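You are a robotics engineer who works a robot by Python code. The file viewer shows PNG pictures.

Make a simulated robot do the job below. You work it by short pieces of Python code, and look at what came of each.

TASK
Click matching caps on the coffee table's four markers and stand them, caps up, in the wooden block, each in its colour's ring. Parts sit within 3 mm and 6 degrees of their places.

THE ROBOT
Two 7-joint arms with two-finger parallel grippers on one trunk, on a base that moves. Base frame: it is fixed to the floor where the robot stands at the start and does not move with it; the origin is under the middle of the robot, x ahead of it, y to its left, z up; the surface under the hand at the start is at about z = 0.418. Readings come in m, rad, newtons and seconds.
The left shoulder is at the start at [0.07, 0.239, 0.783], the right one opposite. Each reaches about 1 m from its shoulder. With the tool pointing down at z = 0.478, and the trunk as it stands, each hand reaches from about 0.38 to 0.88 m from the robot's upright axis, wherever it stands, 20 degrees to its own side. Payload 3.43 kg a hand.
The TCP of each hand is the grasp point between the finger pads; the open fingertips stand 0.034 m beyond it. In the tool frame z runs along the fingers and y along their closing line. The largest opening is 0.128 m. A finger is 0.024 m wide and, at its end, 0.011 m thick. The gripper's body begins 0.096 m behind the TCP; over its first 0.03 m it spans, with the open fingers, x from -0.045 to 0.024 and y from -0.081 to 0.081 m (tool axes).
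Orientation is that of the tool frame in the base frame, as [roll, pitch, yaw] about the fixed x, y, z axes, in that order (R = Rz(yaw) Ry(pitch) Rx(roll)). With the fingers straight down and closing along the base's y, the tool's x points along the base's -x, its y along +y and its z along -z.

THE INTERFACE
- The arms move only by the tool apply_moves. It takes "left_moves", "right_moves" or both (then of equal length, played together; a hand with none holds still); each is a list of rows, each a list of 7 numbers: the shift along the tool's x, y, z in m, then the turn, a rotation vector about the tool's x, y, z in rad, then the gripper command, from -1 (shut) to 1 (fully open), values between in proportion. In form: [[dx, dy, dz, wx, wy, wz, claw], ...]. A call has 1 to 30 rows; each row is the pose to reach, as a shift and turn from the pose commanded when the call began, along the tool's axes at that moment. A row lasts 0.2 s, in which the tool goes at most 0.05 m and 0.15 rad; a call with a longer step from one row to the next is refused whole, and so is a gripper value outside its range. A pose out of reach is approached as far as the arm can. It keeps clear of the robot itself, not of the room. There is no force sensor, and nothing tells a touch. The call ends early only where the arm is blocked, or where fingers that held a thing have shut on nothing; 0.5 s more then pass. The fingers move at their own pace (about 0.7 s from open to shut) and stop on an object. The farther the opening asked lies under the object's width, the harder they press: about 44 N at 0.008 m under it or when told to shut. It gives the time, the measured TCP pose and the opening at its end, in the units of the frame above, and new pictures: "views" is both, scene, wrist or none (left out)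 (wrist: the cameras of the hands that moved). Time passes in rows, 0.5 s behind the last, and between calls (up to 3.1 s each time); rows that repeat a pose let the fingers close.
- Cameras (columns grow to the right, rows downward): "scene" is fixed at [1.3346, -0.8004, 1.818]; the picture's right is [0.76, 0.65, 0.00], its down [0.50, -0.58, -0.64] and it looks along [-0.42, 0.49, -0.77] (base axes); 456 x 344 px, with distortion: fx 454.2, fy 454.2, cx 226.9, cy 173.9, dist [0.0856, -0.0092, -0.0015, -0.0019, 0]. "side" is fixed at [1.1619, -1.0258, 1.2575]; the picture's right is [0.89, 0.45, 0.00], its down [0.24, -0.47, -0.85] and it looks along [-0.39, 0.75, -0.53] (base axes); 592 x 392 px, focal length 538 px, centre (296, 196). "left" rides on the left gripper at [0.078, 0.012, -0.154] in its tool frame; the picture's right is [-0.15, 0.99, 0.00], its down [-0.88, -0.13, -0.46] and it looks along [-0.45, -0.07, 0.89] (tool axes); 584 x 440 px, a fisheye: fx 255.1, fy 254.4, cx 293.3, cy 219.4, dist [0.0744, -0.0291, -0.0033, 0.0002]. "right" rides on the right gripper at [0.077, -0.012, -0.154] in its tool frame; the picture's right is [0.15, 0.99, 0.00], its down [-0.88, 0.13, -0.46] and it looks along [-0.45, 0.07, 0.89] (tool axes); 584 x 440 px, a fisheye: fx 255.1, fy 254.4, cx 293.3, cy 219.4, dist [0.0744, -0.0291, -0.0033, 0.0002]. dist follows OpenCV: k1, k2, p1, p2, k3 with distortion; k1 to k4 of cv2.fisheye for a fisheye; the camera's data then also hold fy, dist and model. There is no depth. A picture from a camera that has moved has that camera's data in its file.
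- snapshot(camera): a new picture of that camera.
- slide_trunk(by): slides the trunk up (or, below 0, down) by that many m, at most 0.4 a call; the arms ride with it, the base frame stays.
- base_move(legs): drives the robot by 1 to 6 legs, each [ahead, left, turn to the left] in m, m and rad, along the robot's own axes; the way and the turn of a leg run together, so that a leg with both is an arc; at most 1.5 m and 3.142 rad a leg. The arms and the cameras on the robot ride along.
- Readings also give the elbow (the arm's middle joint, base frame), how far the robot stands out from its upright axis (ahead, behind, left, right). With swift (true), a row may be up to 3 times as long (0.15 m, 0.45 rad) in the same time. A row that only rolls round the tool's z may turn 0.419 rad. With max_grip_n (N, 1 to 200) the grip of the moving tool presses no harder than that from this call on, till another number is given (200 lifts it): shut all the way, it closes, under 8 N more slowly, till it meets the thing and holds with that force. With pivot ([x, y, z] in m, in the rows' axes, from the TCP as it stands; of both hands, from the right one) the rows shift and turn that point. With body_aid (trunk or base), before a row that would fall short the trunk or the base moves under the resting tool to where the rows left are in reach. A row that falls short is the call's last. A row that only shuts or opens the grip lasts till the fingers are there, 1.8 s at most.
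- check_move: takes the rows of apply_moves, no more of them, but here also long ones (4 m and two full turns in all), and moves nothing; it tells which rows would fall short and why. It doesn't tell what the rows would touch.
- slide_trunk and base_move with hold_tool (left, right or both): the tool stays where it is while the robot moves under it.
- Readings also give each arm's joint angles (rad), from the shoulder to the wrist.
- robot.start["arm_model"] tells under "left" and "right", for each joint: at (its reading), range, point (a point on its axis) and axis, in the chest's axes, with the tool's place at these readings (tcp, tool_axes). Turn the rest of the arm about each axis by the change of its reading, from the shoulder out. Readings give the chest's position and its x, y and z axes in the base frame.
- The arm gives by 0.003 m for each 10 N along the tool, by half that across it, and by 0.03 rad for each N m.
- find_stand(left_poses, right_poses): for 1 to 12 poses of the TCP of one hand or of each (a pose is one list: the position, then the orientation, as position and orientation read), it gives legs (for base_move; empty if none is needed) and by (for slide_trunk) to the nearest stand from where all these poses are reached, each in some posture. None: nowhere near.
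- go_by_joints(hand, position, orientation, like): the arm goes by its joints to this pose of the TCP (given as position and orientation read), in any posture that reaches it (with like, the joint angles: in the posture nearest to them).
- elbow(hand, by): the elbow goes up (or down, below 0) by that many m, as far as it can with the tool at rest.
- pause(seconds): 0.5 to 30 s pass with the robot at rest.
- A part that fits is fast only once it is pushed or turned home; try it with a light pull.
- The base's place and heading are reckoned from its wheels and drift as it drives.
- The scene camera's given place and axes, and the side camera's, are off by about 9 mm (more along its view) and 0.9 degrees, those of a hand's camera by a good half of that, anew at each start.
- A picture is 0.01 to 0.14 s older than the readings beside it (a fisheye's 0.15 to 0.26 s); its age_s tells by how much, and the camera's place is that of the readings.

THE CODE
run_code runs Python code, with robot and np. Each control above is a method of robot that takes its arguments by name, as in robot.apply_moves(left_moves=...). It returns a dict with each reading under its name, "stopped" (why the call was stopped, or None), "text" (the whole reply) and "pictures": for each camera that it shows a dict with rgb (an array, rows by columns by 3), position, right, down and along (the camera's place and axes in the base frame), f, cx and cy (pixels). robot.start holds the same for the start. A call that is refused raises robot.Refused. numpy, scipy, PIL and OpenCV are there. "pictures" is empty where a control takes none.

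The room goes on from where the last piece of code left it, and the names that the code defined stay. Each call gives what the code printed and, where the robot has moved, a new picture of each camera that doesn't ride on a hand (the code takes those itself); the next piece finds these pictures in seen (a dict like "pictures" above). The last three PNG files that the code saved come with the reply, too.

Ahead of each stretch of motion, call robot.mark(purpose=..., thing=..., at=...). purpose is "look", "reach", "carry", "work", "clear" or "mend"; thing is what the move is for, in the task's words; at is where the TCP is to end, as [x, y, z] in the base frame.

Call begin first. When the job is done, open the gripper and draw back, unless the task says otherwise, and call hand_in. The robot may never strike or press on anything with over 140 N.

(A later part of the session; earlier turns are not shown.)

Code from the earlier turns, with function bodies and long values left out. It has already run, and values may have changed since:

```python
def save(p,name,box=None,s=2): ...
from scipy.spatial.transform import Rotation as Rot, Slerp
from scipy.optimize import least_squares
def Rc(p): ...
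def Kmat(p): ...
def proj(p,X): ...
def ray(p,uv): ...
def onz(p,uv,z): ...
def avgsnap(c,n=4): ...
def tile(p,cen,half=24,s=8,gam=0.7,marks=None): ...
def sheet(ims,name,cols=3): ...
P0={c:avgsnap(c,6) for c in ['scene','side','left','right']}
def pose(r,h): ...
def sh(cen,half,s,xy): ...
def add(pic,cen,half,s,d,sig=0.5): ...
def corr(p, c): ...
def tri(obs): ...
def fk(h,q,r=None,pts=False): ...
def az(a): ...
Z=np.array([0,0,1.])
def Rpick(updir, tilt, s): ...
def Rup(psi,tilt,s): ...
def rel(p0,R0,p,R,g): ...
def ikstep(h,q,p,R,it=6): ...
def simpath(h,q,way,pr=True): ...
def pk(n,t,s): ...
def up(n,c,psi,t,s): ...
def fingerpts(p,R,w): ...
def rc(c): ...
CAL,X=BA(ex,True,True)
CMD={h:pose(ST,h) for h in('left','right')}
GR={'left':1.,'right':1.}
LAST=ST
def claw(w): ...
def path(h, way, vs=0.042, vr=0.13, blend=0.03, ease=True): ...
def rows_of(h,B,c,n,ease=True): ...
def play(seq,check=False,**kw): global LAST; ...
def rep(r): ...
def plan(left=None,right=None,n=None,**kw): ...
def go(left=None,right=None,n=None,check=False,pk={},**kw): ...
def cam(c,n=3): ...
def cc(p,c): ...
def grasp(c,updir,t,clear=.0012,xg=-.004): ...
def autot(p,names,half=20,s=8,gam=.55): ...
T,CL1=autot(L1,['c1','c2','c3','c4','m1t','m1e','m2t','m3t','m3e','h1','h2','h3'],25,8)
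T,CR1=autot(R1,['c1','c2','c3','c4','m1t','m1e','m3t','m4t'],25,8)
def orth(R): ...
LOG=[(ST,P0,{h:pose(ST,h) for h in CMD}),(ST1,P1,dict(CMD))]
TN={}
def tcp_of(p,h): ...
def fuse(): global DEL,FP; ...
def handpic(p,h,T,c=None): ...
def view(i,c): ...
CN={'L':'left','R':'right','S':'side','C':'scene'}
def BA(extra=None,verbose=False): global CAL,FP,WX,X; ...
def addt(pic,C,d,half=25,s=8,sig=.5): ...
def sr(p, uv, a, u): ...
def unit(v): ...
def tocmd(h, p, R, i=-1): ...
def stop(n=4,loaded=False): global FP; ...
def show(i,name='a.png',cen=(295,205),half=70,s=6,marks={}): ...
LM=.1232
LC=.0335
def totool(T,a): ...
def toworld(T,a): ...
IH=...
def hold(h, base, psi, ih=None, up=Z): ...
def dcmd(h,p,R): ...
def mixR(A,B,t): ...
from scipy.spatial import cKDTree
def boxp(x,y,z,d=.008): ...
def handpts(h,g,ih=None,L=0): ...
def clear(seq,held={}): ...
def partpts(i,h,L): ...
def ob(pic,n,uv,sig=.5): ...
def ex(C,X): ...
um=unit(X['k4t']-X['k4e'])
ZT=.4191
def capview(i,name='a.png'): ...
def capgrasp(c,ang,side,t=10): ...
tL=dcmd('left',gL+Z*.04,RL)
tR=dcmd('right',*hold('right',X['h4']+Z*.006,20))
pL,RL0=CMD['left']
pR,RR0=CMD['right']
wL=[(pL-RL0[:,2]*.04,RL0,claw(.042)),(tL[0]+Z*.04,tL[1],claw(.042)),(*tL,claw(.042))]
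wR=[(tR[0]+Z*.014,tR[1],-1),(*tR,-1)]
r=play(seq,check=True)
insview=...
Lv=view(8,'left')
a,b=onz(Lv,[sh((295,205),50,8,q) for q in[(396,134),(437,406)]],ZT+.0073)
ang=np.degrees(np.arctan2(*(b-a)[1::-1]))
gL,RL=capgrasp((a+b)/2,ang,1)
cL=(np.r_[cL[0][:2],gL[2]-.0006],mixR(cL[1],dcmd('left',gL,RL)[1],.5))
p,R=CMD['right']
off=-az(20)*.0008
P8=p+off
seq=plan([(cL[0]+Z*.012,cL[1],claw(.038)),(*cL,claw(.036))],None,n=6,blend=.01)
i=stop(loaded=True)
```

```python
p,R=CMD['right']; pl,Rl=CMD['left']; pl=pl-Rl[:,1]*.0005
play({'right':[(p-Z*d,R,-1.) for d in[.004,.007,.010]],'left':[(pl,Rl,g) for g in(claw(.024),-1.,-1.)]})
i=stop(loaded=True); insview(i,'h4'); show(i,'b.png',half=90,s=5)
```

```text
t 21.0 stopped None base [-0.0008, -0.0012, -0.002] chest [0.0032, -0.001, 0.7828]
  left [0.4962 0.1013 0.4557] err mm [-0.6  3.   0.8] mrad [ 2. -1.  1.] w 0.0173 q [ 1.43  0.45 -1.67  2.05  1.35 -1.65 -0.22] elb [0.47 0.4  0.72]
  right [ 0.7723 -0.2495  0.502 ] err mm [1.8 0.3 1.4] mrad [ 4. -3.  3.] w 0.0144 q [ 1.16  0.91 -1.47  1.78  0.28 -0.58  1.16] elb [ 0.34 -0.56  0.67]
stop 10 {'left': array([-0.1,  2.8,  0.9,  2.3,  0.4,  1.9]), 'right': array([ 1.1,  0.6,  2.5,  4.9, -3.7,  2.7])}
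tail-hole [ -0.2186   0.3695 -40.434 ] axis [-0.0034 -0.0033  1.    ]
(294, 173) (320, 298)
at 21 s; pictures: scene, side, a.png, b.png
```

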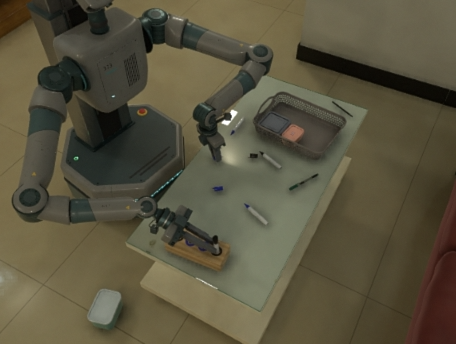

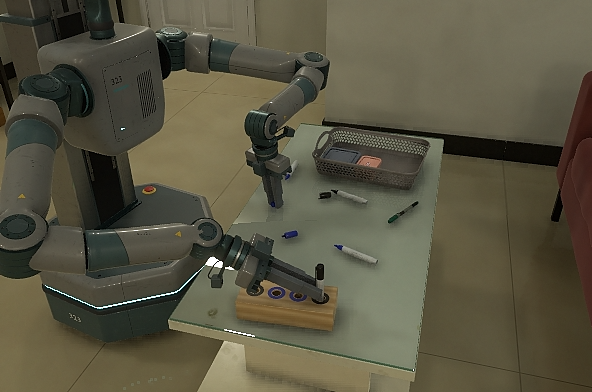

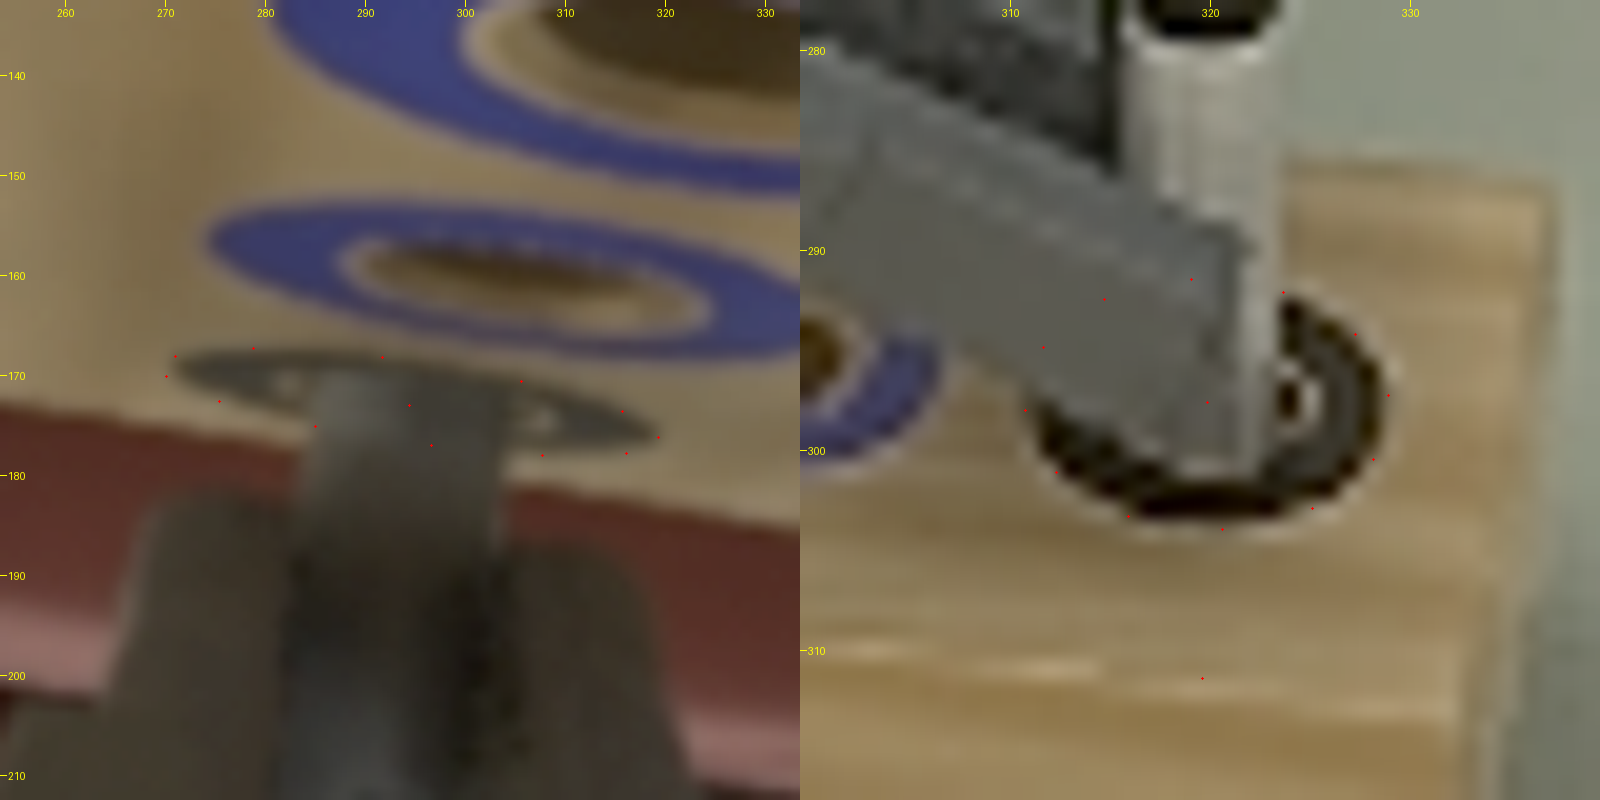

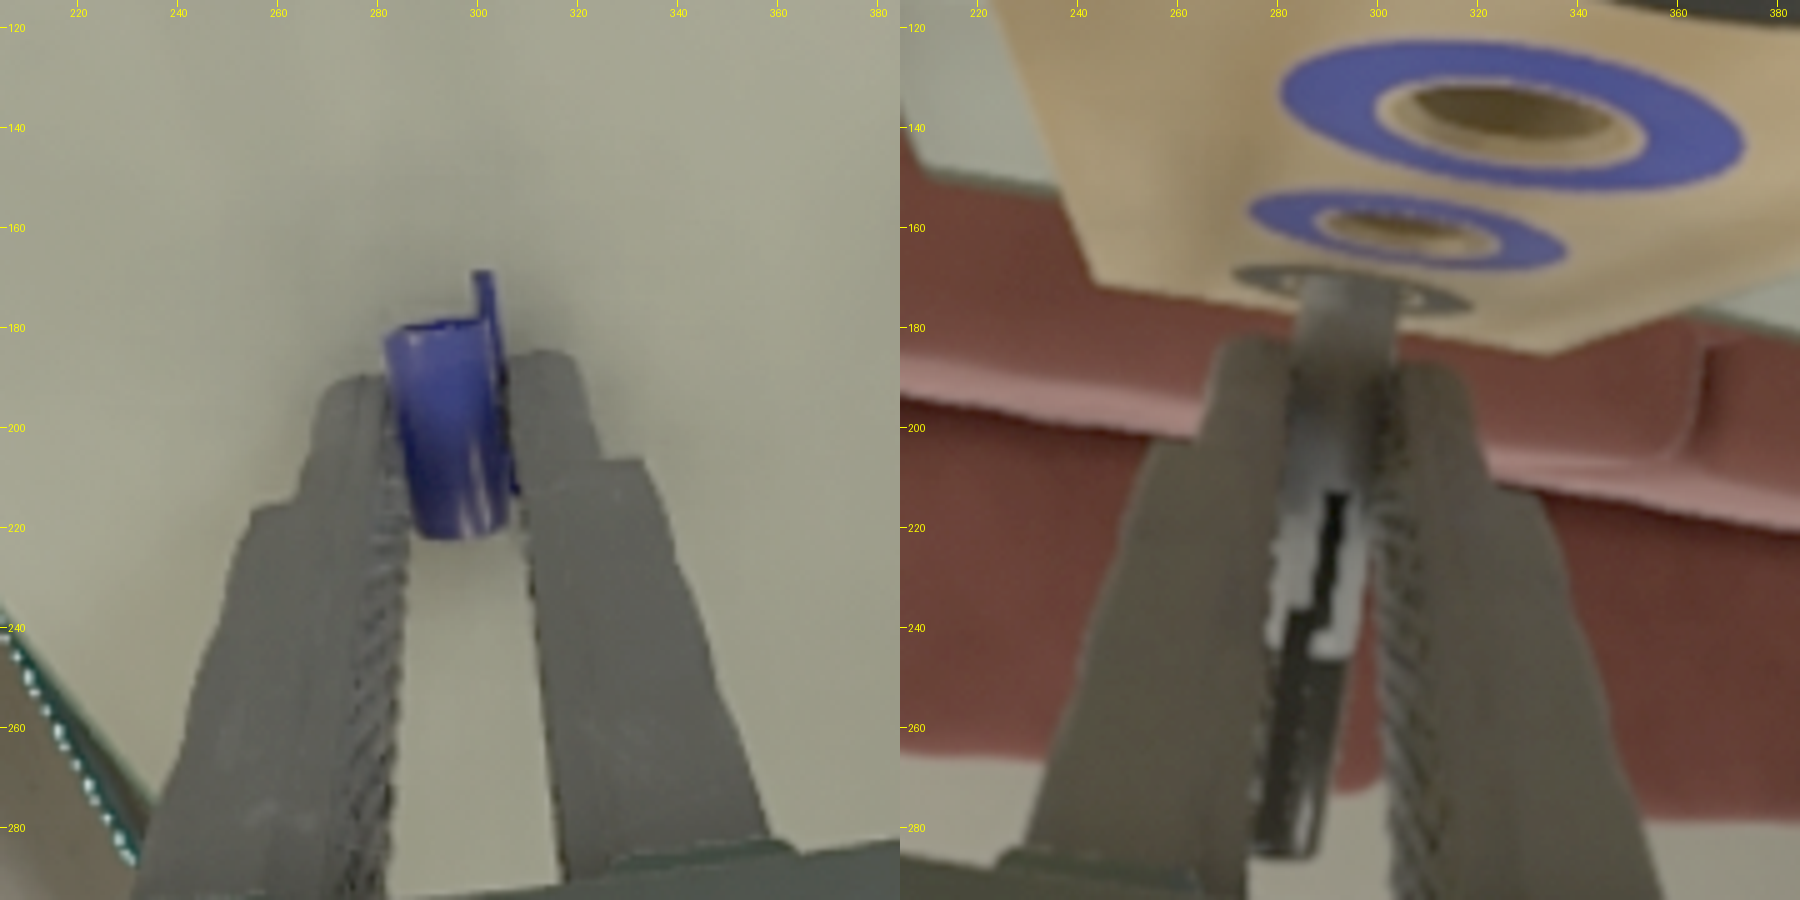

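```python
Lv=view(10,'left'); a,b=onz(Lv,[sh((295,205),90,5,q) for q in[(434,327),(460,531)]],ZT+.0075)
IH['left']=(totool(FP[10]['left'],a),FP[10]['left'][1].T@unit(b-a)); print(IH['left'],np.linalg.norm(b-a))
ub=unit(X['h4']-X['h1']); cb=(X['h1']+X['h4'])/2; Rb=np.c_[ub,np.cross(Z,ub),Z]
BLOCK=cb+boxp((-.105,.105),(-.041,.041),(-.002,0))@Rb.T
bk=np.array([tri([(view(0,'left'),np.array(l)/2),(view(0,'side'),(160+s[0]/4,110+s[1]/4))]) for l,s in[((548,135),(612,185)),((815,85),(692,70)),((630,482),(1025,262))]]); print(bk)
BASK=np.array([bk[0]+(bk[1]-bk[0])*a+(bk[2]-bk[0])*b for a in np.linspace(-.03,1.03,25) for b in np.linspace(-.06,1.06,35)])
STAND=['h4']
def clear2(seq,held={}):
    obs={'block':BLOCK,'basket':BASK,'stand':np.array([X[h]+Z*z for h in STAND for z in np.linspace(0,.09,20)])}
    tr={k:cKDTree(v) for k,v in obs.items()}; n=len(list(seq.values())[0]); o=[]
    q={h:np.array(LAST[h+'_joint angles']) for h in TN}; Q={h:[] for h in TN}
    for k in range(n):
        W={}
        for h in TN:
            p,R,g=seq[h][k] if h in seq else (*CMD[h],GR[h]); W[h]=p+handpts(h,g,*held.get(h,(None,0)))@R.T
            if h in seq: q[h],e=ikstep(h,q[h],p,R)
            Q[h].append(q[h]); PP=fk(h,q[h],LAST,True)[2]
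            W[h]=np.vstack([W[h]]+[PP[3]+(PP[5]-PP[3])*t+.055*SPH for t in np.linspace(0,1,10)])
        A=np.vstack(list(W.values()))
        o.append([cKDTree(W['left']).query(W['right'])[0].min(),W['left'][:,2].min()-ZT,W['right'][:,2].min()-ZT]+[t.query(A)[0].min() for t in tr.values()])
    o=np.array(o)
    for nm,v in zip(['hands','Lz','Rz']+list(tr),o.T): print('%-7s'%nm,' '.join('%3d'%x for x in (v*1e3).round()))
    for h in seq: print(h,'qmin',np.min(Q[h],0).round(2),'qmax',np.max(Q[h],0).round(2))
    return o
SPH=np.array([unit([x,y,z]) for x in(-1,0,1) for y in(-1,0,1) for z in(-1,0,1) if(x,y,z)!=(0,0,0)])
def mgrasp(e,t,tilt=26,s=.066):
    u=unit((t-e)*[1,1,0]); c=e+u*s; c[2]=ZT+.0085
    return grasp(c,np.degrees(np.arctan2(u[1],u[0])),tilt,.0006)
gR,RR=mgrasp(X['m2e'],X['m2t']); tR=dcmd('right',gR+Z*.04,RR); pR,RR0=CMD['right']
GR['right']=claw(.042); g=claw(.042)
wR=[(pR-RR0[:,2]*.035+Z*.015,RR0,g),((pR+tR[0])/2+np.array([-.02,0,.07]),mixR(RR0,tR[1],.45),g),(tR[0]+Z*.03,tR[1],g),(*tR,g)]
seq=plan(None,wR,vr=.145); seq['right']=[(pR,RR0,g)]+seq['right']
clear2(seq); r=play(seq,check=True)
```

```text
(array([ 0.0184, -0.0014,  0.0328]), array([-0.9852, -0.0184, -0.1703])) 0.03343867180346992
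[[0.513  0.319  0.4824]
 [0.4878 0.5335 0.4869]
 [0.8333 0.3466 0.4778]]
hands   234 233 222 209 197 186 177 168 160 154 148 146 146 145 144 134 125 115 106  95  84  70  69
Lz        0   0   0   0   0   0   0   0   0   0   0   0   0   0   0   0   0   0   0   0   0   0   0
Rz       53  67  87  87  88  89  90  92  95  97 100  97  94  91  88  83  80  77  74  73  71  57  40
block     7  21  37  39  43  50  58  68  77  87  96 100 102 105 109 113 117 122 128 135 142 148 147
basket  180 180 180 180 180 180 180 180 180 180 180 180 180 180 180 180 180 180 180 180 180 180 180
stand    21  23  22  11  13  22  30  41  58  77  97 111 122 120 124 133 140 141 145 152 162 170 166
right qmin [ 1.15  0.16 -1.79  1.27  0.29 -1.28 -1.78] qmax [ 1.63  0.97 -1.44  1.89  1.31 -0.57  1.15]
23 every row is in reach
at 21 s; pictures: scene, side
```

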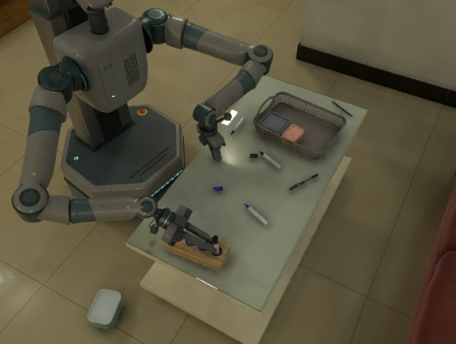

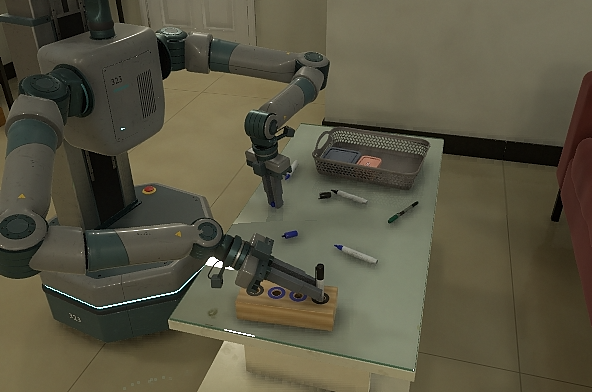

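```python
wR=[(pR-RR0[:,2]*.06+Z*.02,RR0,g),((pR+tR[0])/2+np.array([-.03,0,.07]),mixR(RR0,tR[1],.45),g),(tR[0]+Z*.03,tR[1],g),(*tR,g)]
seq=plan(None,wR,vr=.145); seq['right']=[(pR,RR0,g)]+seq['right']
o=clear2(seq); assert o[:,5].min()>.019
robot.mark(purpose='clear',thing='black marker in the block',at=list(pR))
play({'right':seq['right'][:1]})
robot.mark(purpose='reach',thing='blue marker',at=list(gR))
play({'right':seq['right'][1:]}); i=stop()
Rv=view(i,'right'); S=view(i,'side'); c=proj(S,X['h4']+Z*.04)[0]
sheet([tile(Rv,(295,205),80,6,.6,proj(Rv,[X['m2e'],X['m2t']]))],'a.png',1)
sheet([tile(LOG[k][1]['side'],c,35,10,.7,proj(S,[X['h4'],X['h4']+Z*.089])) for k in(10,i)],'b.png',2)
```

```text
hands   234 233 232 218 204 192 181 172 163 155 148 143 142 142 142 139 129 121 112 104  94  83  70  69
Lz        0   0   0   0   0   0   0   0   0   0   0   0   0   0   0   0   0   0   0   0   0   0   0   0
Rz       53  66  93 101 100  99  98  98  98  99 100 100  97  93  90  87  83  79  77  74  72  71  56  40
block     7  20  46  51  52  55  60  67  75  83  92  99 102 105 107 111 115 119 124 129 135 143 148 147
basket  180 180 180 180 180 180 180 180 180 180 180 180 180 180 180 180 180 180 180 180 180 180 180 180
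stand    21  23  45  39  28  28  33  44  52  66  84 102 116 126 125 127 136 144 144 147 153 163 170 166
right qmin [ 1.15  0.16 -1.75  1.27  0.29 -1.29 -1.78] qmax [ 1.6   1.02 -1.43  1.96  1.29 -0.58  1.15]
t 21.9 stopped None base [-0.0008, -0.0012, -0.002] chest [0.0034, -0.0011, 0.7827]
  left [0.4962 0.1012 0.4555] err mm [-0.6  2.9  0.6] mrad [2. 1. 1.] w 0.0173 q [ 1.43  0.45 -1.67  2.05  1.35 -1.65 -0.22] elb [0.47 0.4  0.73]
  right [ 0.7704 -0.2503  0.5021] err mm [-0.1 -0.5  1.5] mrad [-0.  3.  2.] w 0.0414 q [ 1.16  0.91 -1.47  1.78  0.29 -0.58  1.16] elb [ 0.34 -0.56  0.67]
t 27.1 stopped None base [-0.0008, -0.0012, -0.002] chest [0.0031, 0.0009, 0.7831]
  left [0.4962 0.1018 0.4554] err mm [-0.6  3.5  0.5] mrad [-2.  1.  2.] w 0.0173 q [ 1.44  0.45 -1.67  2.05  1.35 -1.65 -0.22] elb [0.47 0.4  0.73]
  right [ 0.7765 -0.0069  0.4964] err mm [0.5 2.1 1.2] mrad [ 4.  4. -1.] w 0.0414 q [ 1.78  0.07 -2.17  1.29  1.46 -0.98 -1.68] elb [ 0.5  -0.24  0.86]
stop 11 {'left': array([-0.4,  2.3,  0.6,  0.2,  1.8,  1.7]), 'right': array([0.5, 1.7, 1.7, 3.7, 4. , 0.1])}
at 27 s; pictures: scene, side, a.png, b.png
```

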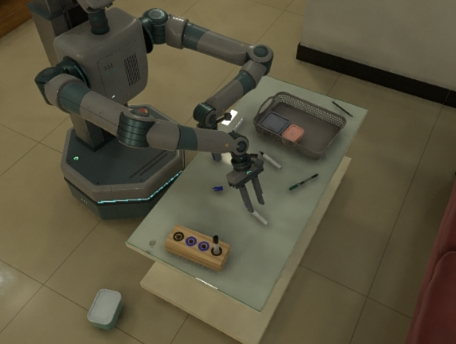

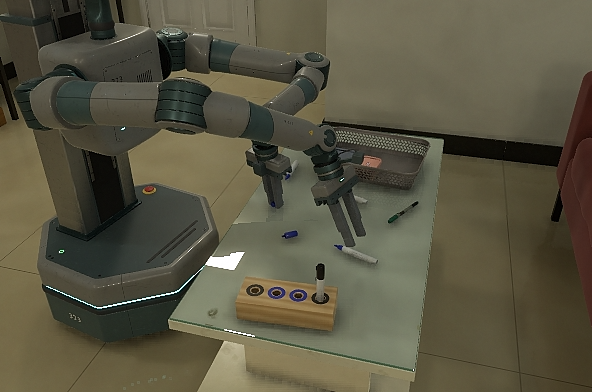

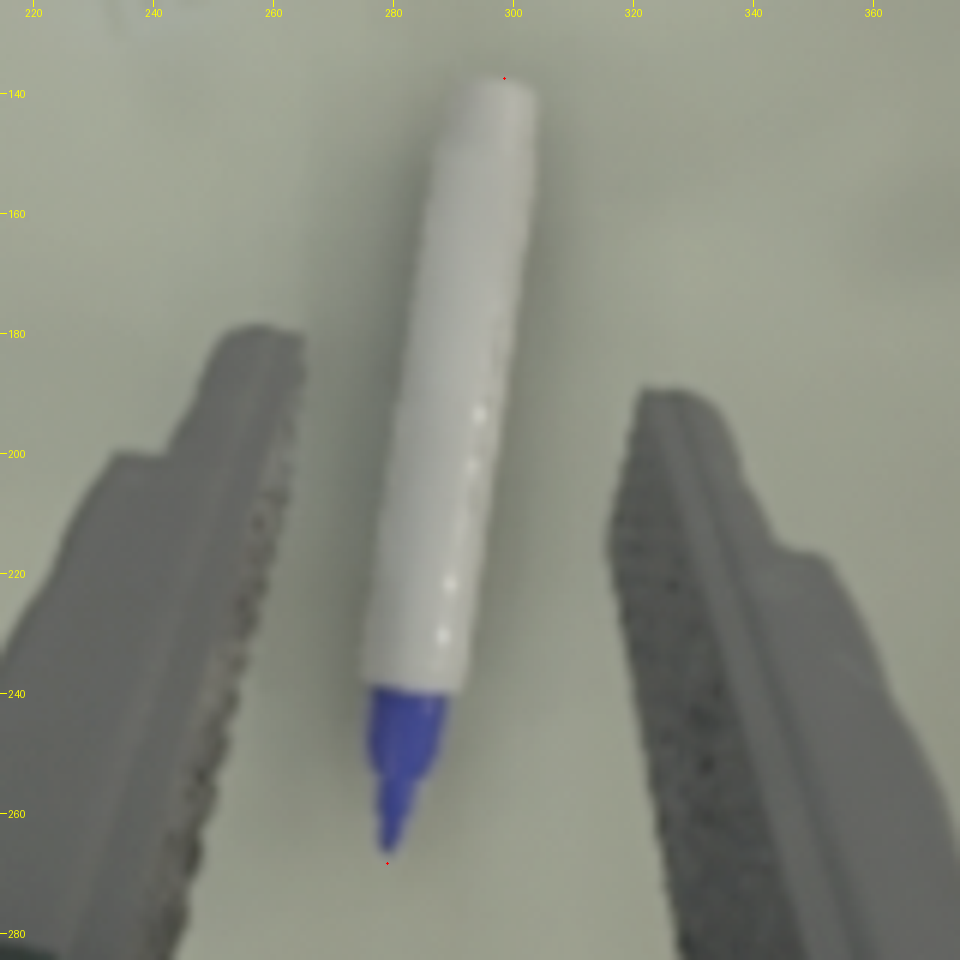

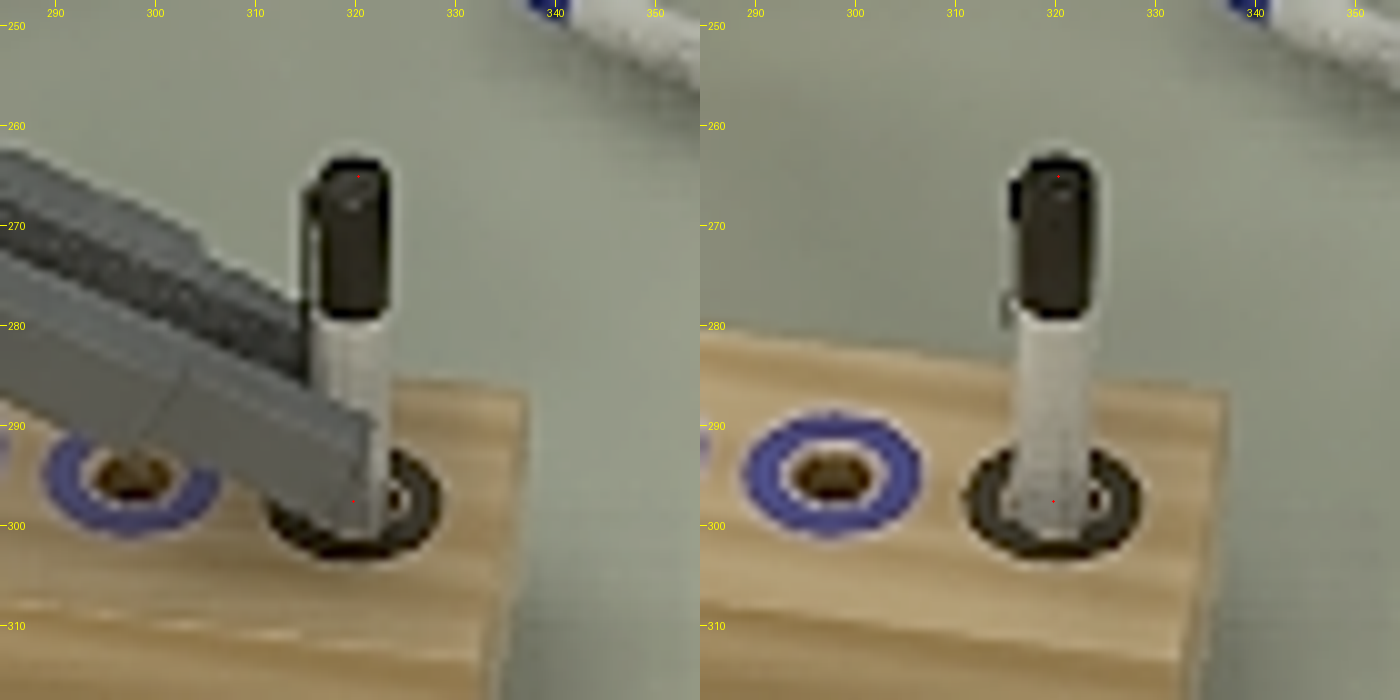

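```python
t,e=onz(Rv,[sh((295,205),80,6,q) for q in[(387,856),(502,87)]],ZT+.0085); print(t,e,np.linalg.norm(t-e))
gR,RR=mgrasp(e,t); cR=tocmd('right',gR,RR); print(gR,cR[0])
seq=plan(None,[(cR[0]+Z*.012,cR[1],claw(.038)),(*cR,claw(.034))],n=4,blend=.01)
seq['right']+=[(*cR,-1.)]
play(seq); i=stop(); show(i,half=90,s=5)
```

```text
[ 0.7286 -0.0017  0.4276] [ 0.8502 -0.0191  0.4276] 0.1228070160665525
[ 0.7758 -0.0084  0.4555] [ 0.7751 -0.0095  0.4543]
t 28.7 stopped None base [-0.0008, -0.0012, -0.002] chest [0.0032, 0.001, 0.7831]
  left [0.4967 0.0999 0.4559] err mm [-0.1  1.6  1. ] mrad [-2.  1.  2.] w 0.0173 q [ 1.43  0.45 -1.67  2.05  1.35 -1.65 -0.22] elb [0.47 0.4  0.73]
  right [ 0.775  -0.0078  0.4547] err mm [-0.1  1.7  0.4] mrad [-5.  2. -1.] w 0.0142 q [ 1.72  0.06 -2.19  1.26  1.4  -0.95 -1.65] elb [ 0.5  -0.24  0.83]
stop 12 {'left': array([-0.1,  1.4,  0.8,  0.1,  1.8,  1.8]), 'right': array([ 1.3,  1.7,  0.7, -4.2,  2.4, -0.7])}
at 29 s; pictures: scene, side, a.png
```

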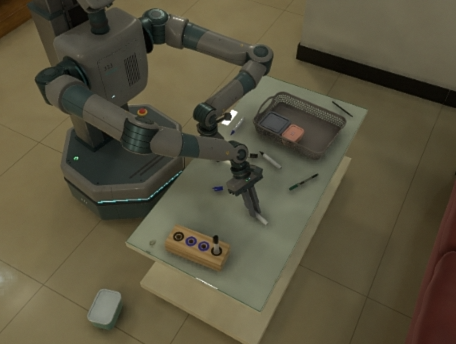

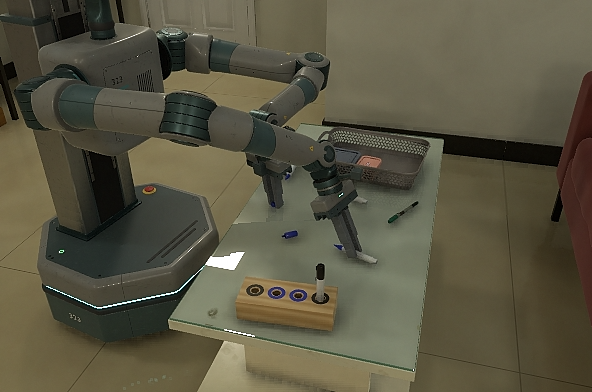

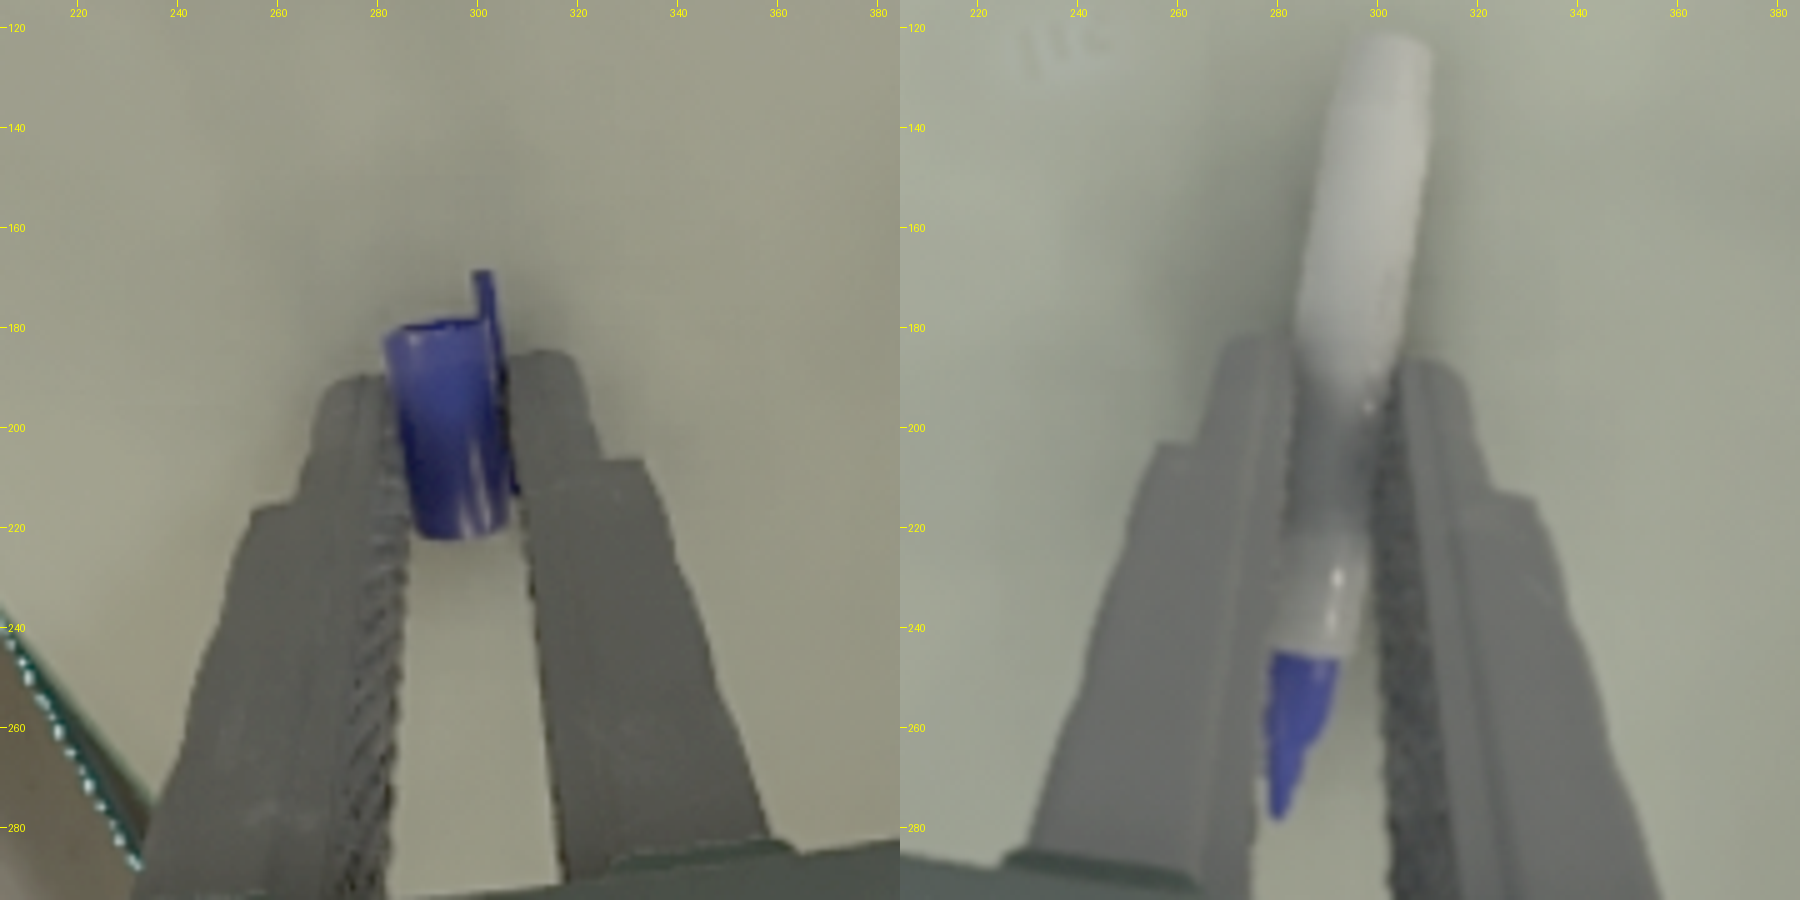

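```python
Rv=view(12,'right'); t,e=onz(Rv,[sh((295,205),90,5,q) for q in[(1277,821),(1391,45)]],ZT+.008)
print(totool(FP[12]['right'],e),FP[12]['right'][1].T@unit(t-e),np.linalg.norm(t-e),IH['right'])
IH['right']=(np.array([.0551,.0003,.0590]),IH['right'][1])
IH['left']=(np.array([.0189,-.0012,.0313]),unit([-.987,-.018,-.16]))
KB=np.array([.70,-.06,.485])
tR=dcmd('right',*hold('right',KB,33)); tL=dcmd('left',*hold('left',KB+Z*(LM+.005),-85))
pL,RL0=CMD['left']; pR,RR0=CMD['right']
wR=[(pR+Z*.055,RR0,-1),(*tR,-1)]
wL=[(pL+Z*.05,RL0,-1),(np.array([.55,.13,.58]),mixR(RL0,tL[1],.5),-1),(tL[0]+Z*.025+az(110)*.03,mixR(RL0,tL[1],.92),-1),(*tL,-1)]
seq=plan(wL,wR,vr=.145); o=clear2(seq,{'left':(IH['left'],LC),'right':(IH['right'],LM)}); r=play(seq,check=True)
```

```text
[0.0556 0.0005 0.0583] [-0.8979  0.0023 -0.4402] 0.12418714761628946 (array([0.0548, 0.0002, 0.0592]), array([-0.8995,  0.0032, -0.4368]))
hands    65  72  74  79  89 108 124 142 160 168 155 135 113  93  75  65  49  39  32  13   6
Lz       13  39  59  68  75  83  91  99 108 116 125 136 147 158 169 180 186 170 149 120 104
Rz       20  54  56  58  59  58  57  56  55  54  53  52  52  52  53  54  56  58  61  64  65
block   156 159 158 152 146 140 136 133 131 131 132 133 126 116 108 103  98  92  93 102 106
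basket  194 190 189 188 188 188 183 176 169 161 156 154 155 158 164 151 136 120 100  75  63
stand   163 166 162 160 161 161 145 133 125 122 117 116 121 132 134 132 134 141 151 162 166
left qmin [ 0.98  0.41 -1.71  1.44  1.39 -1.62 -0.96] qmax [ 1.59  0.87 -0.82  2.07  2.02 -0.91 -0.21]
right qmin [ 0.83  0.1  -2.07  1.27  0.46 -1.15 -1.68] qmax [ 1.69  0.67 -0.95  2.1   1.34 -0.91  0.68]
21 every row is in reach
at 29 s; pictures: scene, side
```

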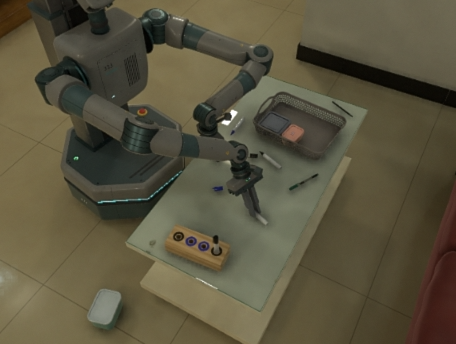

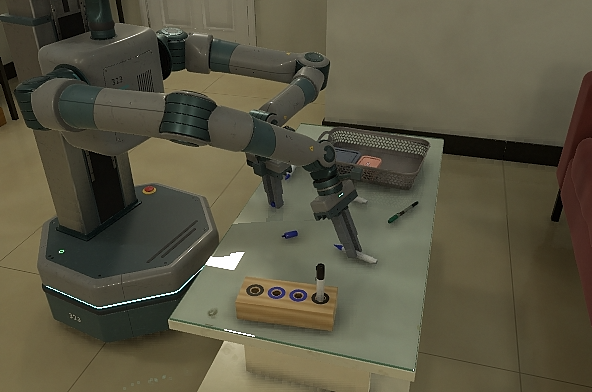

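```python
tL=dcmd('left',*hold('left',KB+Z*(LM+.008),-85))
wL=[(pL+Z*.05,RL0,-1),(np.array([.57,.11,.585]),mixR(RL0,tL[1],.5),-1),(tL[0]+Z*.025+az(110)*.03,mixR(RL0,tL[1],.92),-1),(*tL,-1)]
seq=plan(wL,wR,vr=.145)
robot.mark(purpose='carry',thing='blue cap to the blue marker',at=list(tL[0]))
play(seq); i=stop()
def alignview(i):
    m=partpts(i,'left',LC)+partpts(i,'right',LM); print(np.array(m)); S=view(i,'side'); cs=rc(proj(S,m[3])[0]+[0,12]); print('side cen',cs)
    sheet([tile(LOG[i][1]['left'],(290,170),55,7,.55,proj(view(i,'left'),m)),tile(LOG[i][1]['right'],(282,270),55,7,.55,proj(view(i,'right'),m))],'a.png',2)
    sheet([tile(LOG[i][1]['left'],(278,40),40,10,.55,proj(view(i,'left'),m)),tile(S,cs,40,10,.7,proj(S,m))],'b.png',2); return cs
cs=alignview(i)
```

```text
t 33.5 stopped None base [-0.0008, -0.0012, -0.002] chest [0.0031, -0.0005, 0.7829]
  left [ 0.6993 -0.0338  0.6394] err mm [-0.1  0.4  0. ] mrad [ 2. -4.  0.] w 0.0173 q [ 1.04  0.46 -0.94  1.46  2.1  -0.83 -1.  ] elb [0.42 0.41 0.6 ]
  right [ 0.676  -0.0774  0.5607] err mm [ 1.  -0.6  0.9] mrad [ 0. -1. -4.] w 0.0143 q [ 1.11  0.75 -1.33  2.1   0.37 -0.89  1.01] elb [ 0.37 -0.51  0.64]
stop 13 {'left': array([-0. ,  1.3,  0.7,  1.5, -3.7,  1. ]), 'right': array([ 0.7, -0. ,  0.7,  1.1, -1.2, -2.2])}
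[[ 0.7002 -0.0605  0.6163]
 [ 0.7001 -0.0605  0.6498]
 [ 0.7    -0.0604  0.4851]
 [ 0.6998 -0.0604  0.6083]]
side cen (314, 204)
at 33 s; pictures: scene, side, a.png, b.png
```

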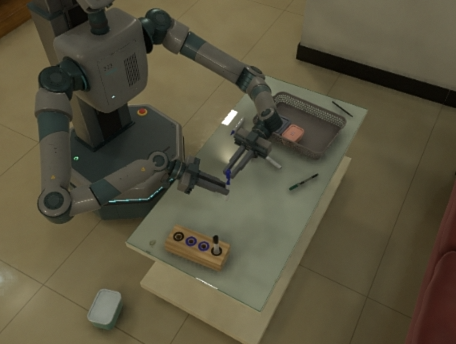

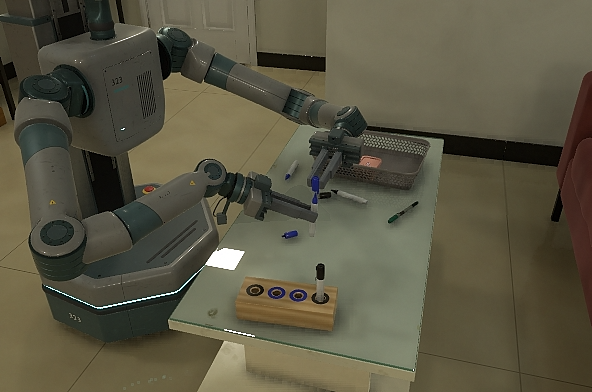

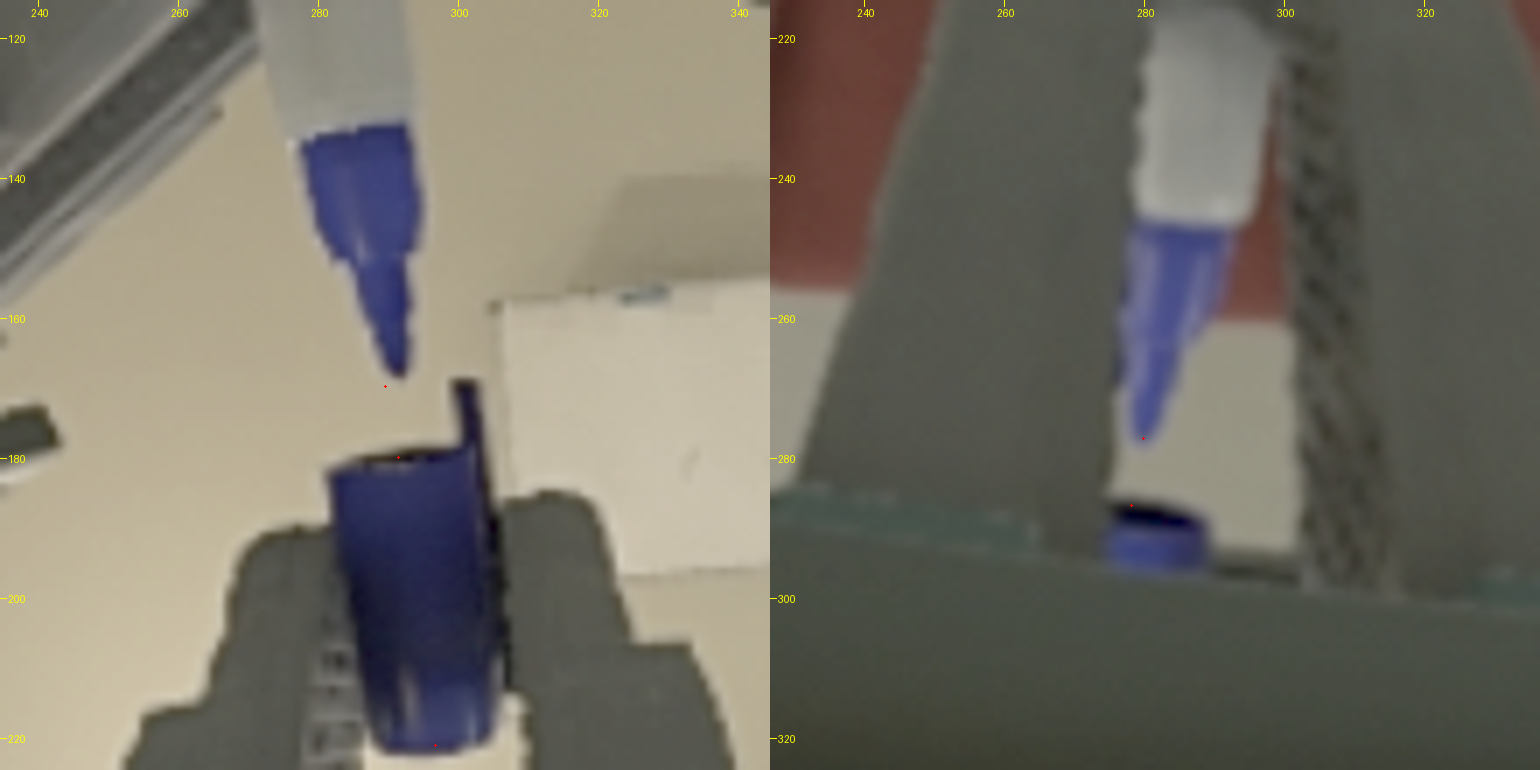

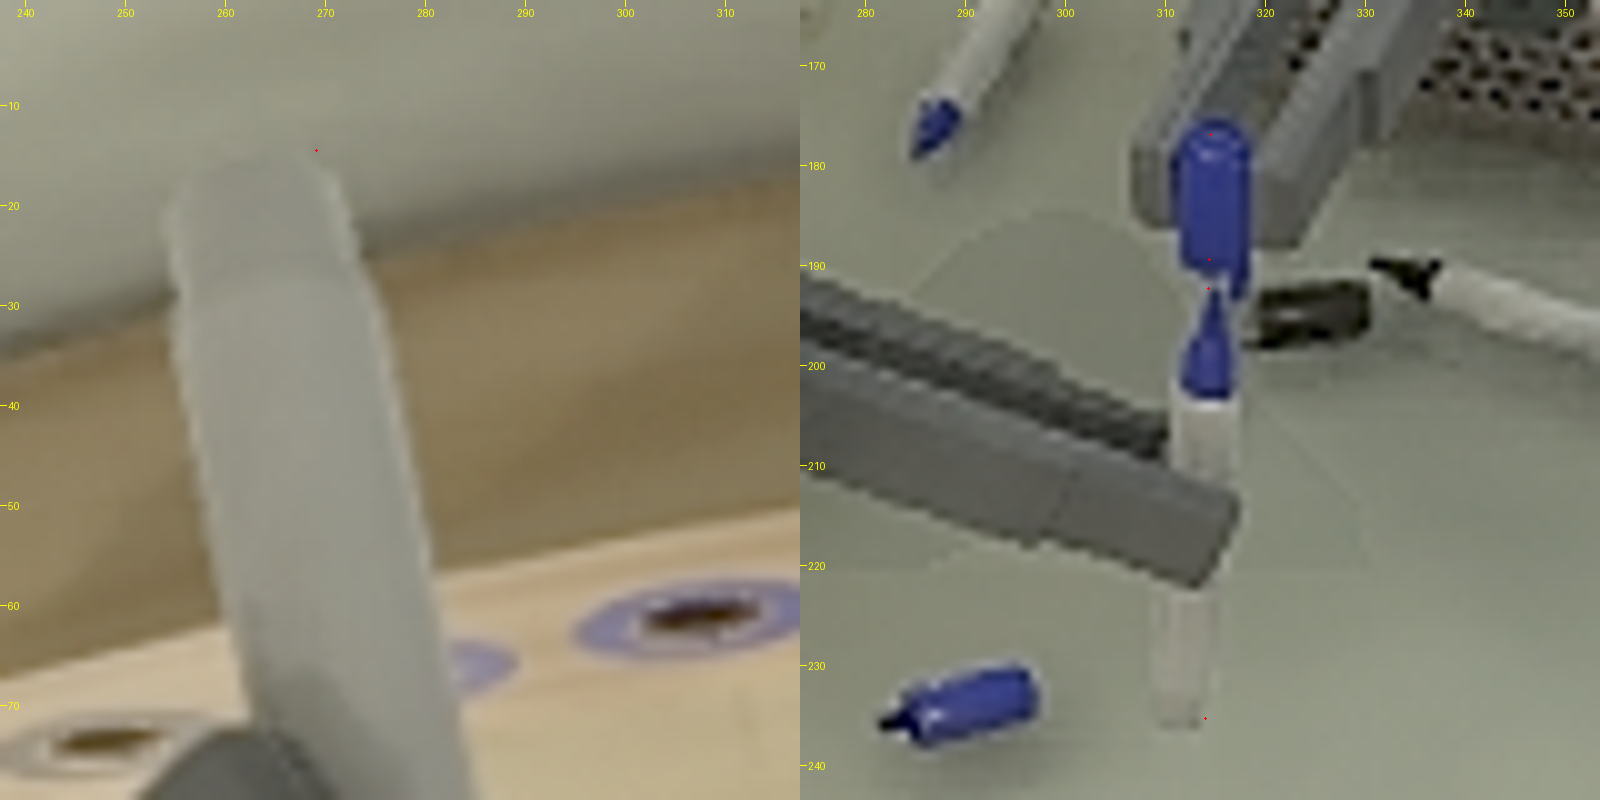

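```python
def fitpair(i,obs,mh='right'):
    ch='left' if mh=='right' else 'right'
    def un(x):
        T={h:(FP[i][h][0]+j[:3],Rot.from_rotvec(j[3:]).as_matrix()@FP[i][h][1]) for h,j in zip(('left','right'),x[:12].reshape(2,6))}
        ih={mh:(x[12:15],unit(x[15:18])),ch:(x[18:21],unit(x[21:24]))}
        W={k:toworld(T[h],ih[h][0]+ih[h][1]*s) for k,h,s in[('e',mh,0),('n',mh,.012),('s',mh,.097),('t',mh,LM),('o',ch,0),('c',ch,.033)]}
        return T,ih,W
    def f(x,pr=False):
        T,ih,W=un(x); r=[]
        for c,k,uv,sg in obs:
            p=handpic(P0[CN[c]],CN[c],T[CN[c]]) if c in 'LR' else view(i,'side')
            e=proj(p,W[k])[0]-uv+(x[24:26] if c=='S' else 0); r+=list(e/np.array([sg,sg*1.6]))
            if pr: print(c,k,e.round(1),end='; ')
        r+=list((x[:12].reshape(2,6)/np.array([.0006]*3+[.0015]*3)).ravel())+list(x[24:26]/.4)
        r+=list((x[12:15]-IH[mh][0])/.005)+list((x[15:18]-IH[mh][1])/.06)+list((x[18:21]-IH[ch][0])/.0015)+list((x[21:24]-IH[ch][1])/.02)
        return np.array(r)
    s=least_squares(f,np.r_[np.zeros(12),np.ravel(IH[mh]),np.ravel(IH[ch]),0,0],x_scale=.003); f(s.x,True)
    T,ih,W=un(s.x); print('\ncost',s.cost,ih); print('axes',T[mh][1]@ih[mh][1],T[ch][1]@ih[ch][1],'o-t',(W['o']-W['t'])*1e3)
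    return T,ih,W
def mkobs(Ld,Rd,Ld2,Sd,Re):
    o=[('L',k,np.array(sh((290,170),55,7,v)),.35) for k,v in Ld.items()]+[('R',k,np.array(sh((282,270),55,7,v)),.45) for k,v in Rd.items()]
    o+=[('L',k,np.array(sh((278,40),40,10,v)),.6) for k,v in Ld2.items()]+[('S',k,np.array(sh(cs,40,10,v)),.4) for k,v in Sd.items()]
    return o+[('R','e',np.array(sh((295,205),90,5,Re)),.6)]
T,ih,W=fitpair(13,mkobs({'t':(399,378),'s':(354,133),'o':(396,458),'c':(433,741)},{'t':(1142,445),'s':(1181,220),'o':(1146,513)},{'e':(251,193),'n':(273,292)},{'t':(1214,290),'e':(1180,717),'c':(1215,138),'o':(1214,257)},(1391,45)))
```

```text
L t [-0.1  0. ]; L s [0. 1.]; L o [ 0.  -0.3]; L c [0. 0.]; R t [ 0.4 -0.5]; R s [-0.5 -0.2]; R o [-0.1  0.2]; L e [-0.1 -1.9]; L n [0.2 1.1]; S t [ 0.2 -0. ]; S e [0.1 0.4]; S c [-0.2 -0.5]; S o [-0.2 -0.1]; R e [ 0.3 -1. ]; 
cost 11.269631158677253 {'right': (array([0.0568, 0.0003, 0.0531]), array([-0.926 ,  0.0052, -0.3775])), 'left': (array([ 0.0196, -0.0014,  0.03  ]), array([-0.9872, -0.0168, -0.1586]))}
axes [0.052  0.0372 0.998 ] [-0.0009 -0.0008  1.    ] o-t [-1.3578  0.5773  8.3829]
at 33 s; pictures: none, as the robot has not moved
```

```python
def relcmd(h,Tnow,Ttar):
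    Rd=Ttar[1]@Tnow[1].T; return CMD[h][0]+Ttar[0]-Tnow[0],Rd@CMD[h][1]
def press(mh,psi,over=.0065):
    global NEUT
    ch='left' if mh=='right' else 'right'; IH.update(ih)
    dz=(W['o']-W['t'])[2]; tm=relcmd(mh,T[mh],hold(mh,W['o']-Z*(dz+LM),psi)); gap=dz+LM-.0965
    p,R=CMD[ch]; pm,Rm=CMD[mh]; NEUT=p-Z*gap
    ds=[.002,.007,.015,.022,gap-.008,gap-.004,gap,gap+.0035,gap+over]; fs=[.5]+[1]*8
    return {ch:[(p-Z*d,R,-1.) for d in ds],mh:[(pm+(tm[0]-pm)*f,mixR(Rm,tm[1],f),-1.) for f in fs]}
seq=press('right',33)
robot.mark(purpose='work',thing='blue cap onto the blue marker',at=list(NEUT))
play(seq); i=stop(loaded=True); capview(i)
```

```text
t 35.6 stopped None base [-0.0008, -0.0012, -0.002] chest [0.0038, -0.0009, 0.7809]
  left [ 0.6997 -0.0311  0.6027] err mm [0.3 3.1 4.9] mrad [-3. -4.  3.] w 0.0173 q [ 0.99  0.45 -0.93  1.43  2.12 -0.84 -1.08] elb [0.41 0.4  0.58]
  right [ 0.678  -0.0746  0.5555] err mm [ 1.8 -0.2 -2.4] mrad [-5.  8. -6.] w 0.0143 q [ 1.06  0.74 -1.3   2.1   0.28 -0.86  1.04] elb [ 0.37 -0.51  0.63]
stop 14 {'left': array([ 0.2,  3. ,  4.7, -3.5, -2.8,  1.3]), 'right': array([ 1.4, -0.5, -2. , -5.2,  7.8, -6. ])}
at 36 s; pictures: scene, side, a.png
```

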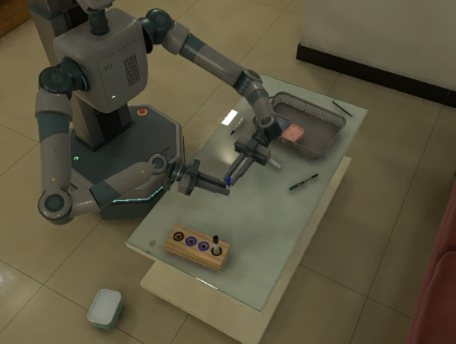

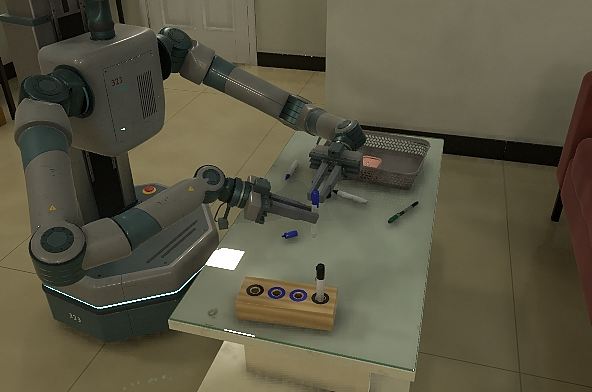

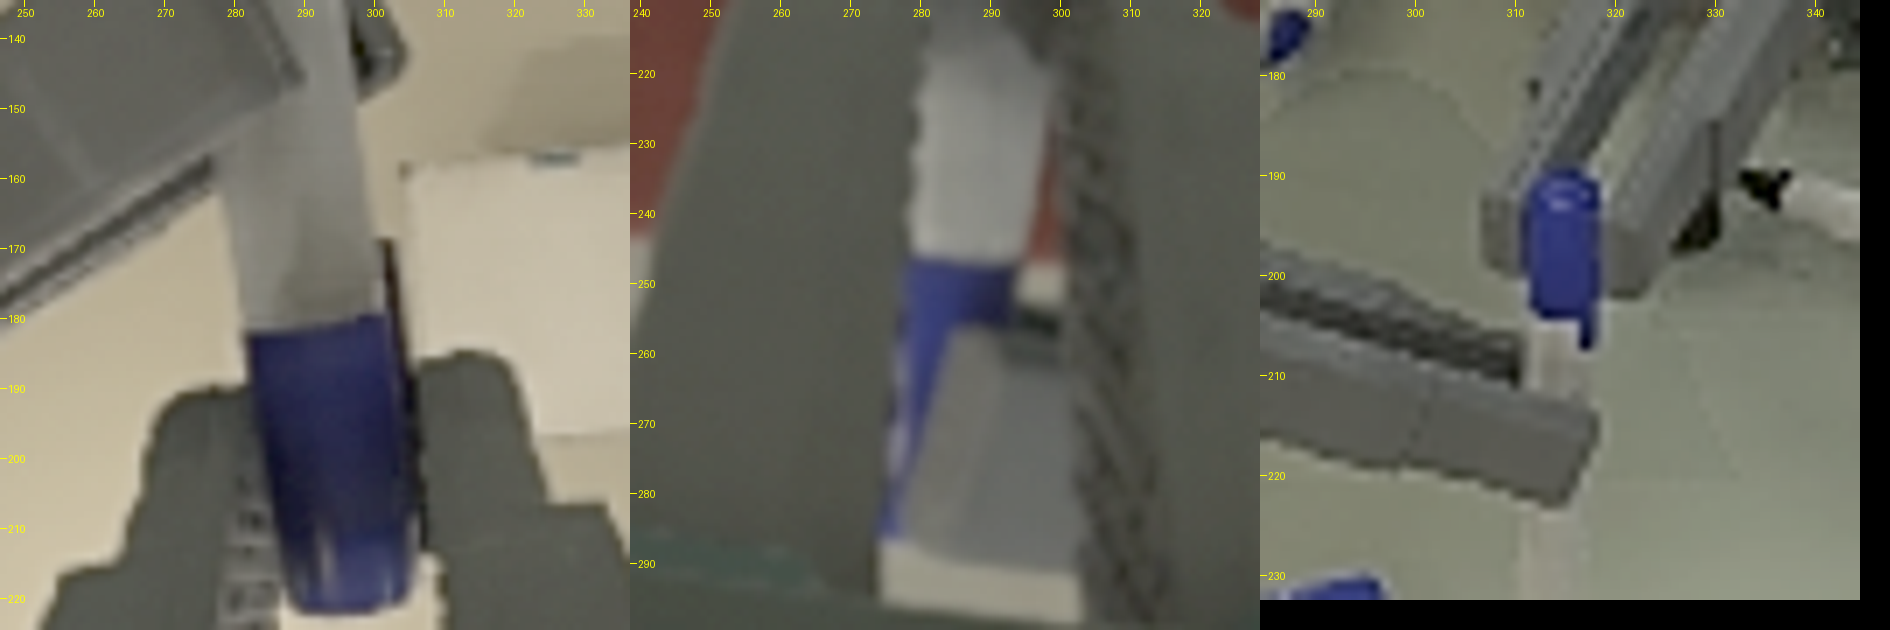

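```python
p,R=CMD['left']
robot.mark(purpose='work',thing='light pull on the blue cap',at=list(NEUT+Z*.003))
play({'left':[(NEUT+Z*d,R,-1.) for d in[-.001,.0032]]})
i=stop(loaded=True); capview(i)
m=partpts(i,'right',LM); S=view(i,'side')
sheet([tile(LOG[i][1]['left'],(278,80),40,10,.55,proj(view(i,'left'),m)),tile(S,cs,40,10,.7,proj(S,m))],'b.png',2)
```

```text
t 36.4 stopped None base [-0.0008, -0.0012, -0.002] chest [0.0038, -0.0008, 0.7809]
  left [ 0.6995 -0.0318  0.6074] err mm [ 0.1  2.4 -0.1] mrad [ 7. -5. -1.] w 0.0173 q [ 1.    0.46 -0.94  1.44  2.1  -0.84 -1.06] elb [0.41 0.4  0.59]
  right [ 0.6764 -0.0753  0.5595] err mm [ 0.2 -0.9  1.6] mrad [ 3. -3. -3.] w 0.0139 q [ 1.06  0.75 -1.3   2.1   0.27 -0.85  1.04] elb [ 0.37 -0.51  0.63]
stop 15 {'left': array([ 0. ,  2.4,  0.2,  8.1, -4.2,  0.2]), 'right': array([ 1.3,  0.2,  2.3,  3.6, -2.3, -3.4])}
at 36 s; pictures: scene, side, a.png, b.png
```

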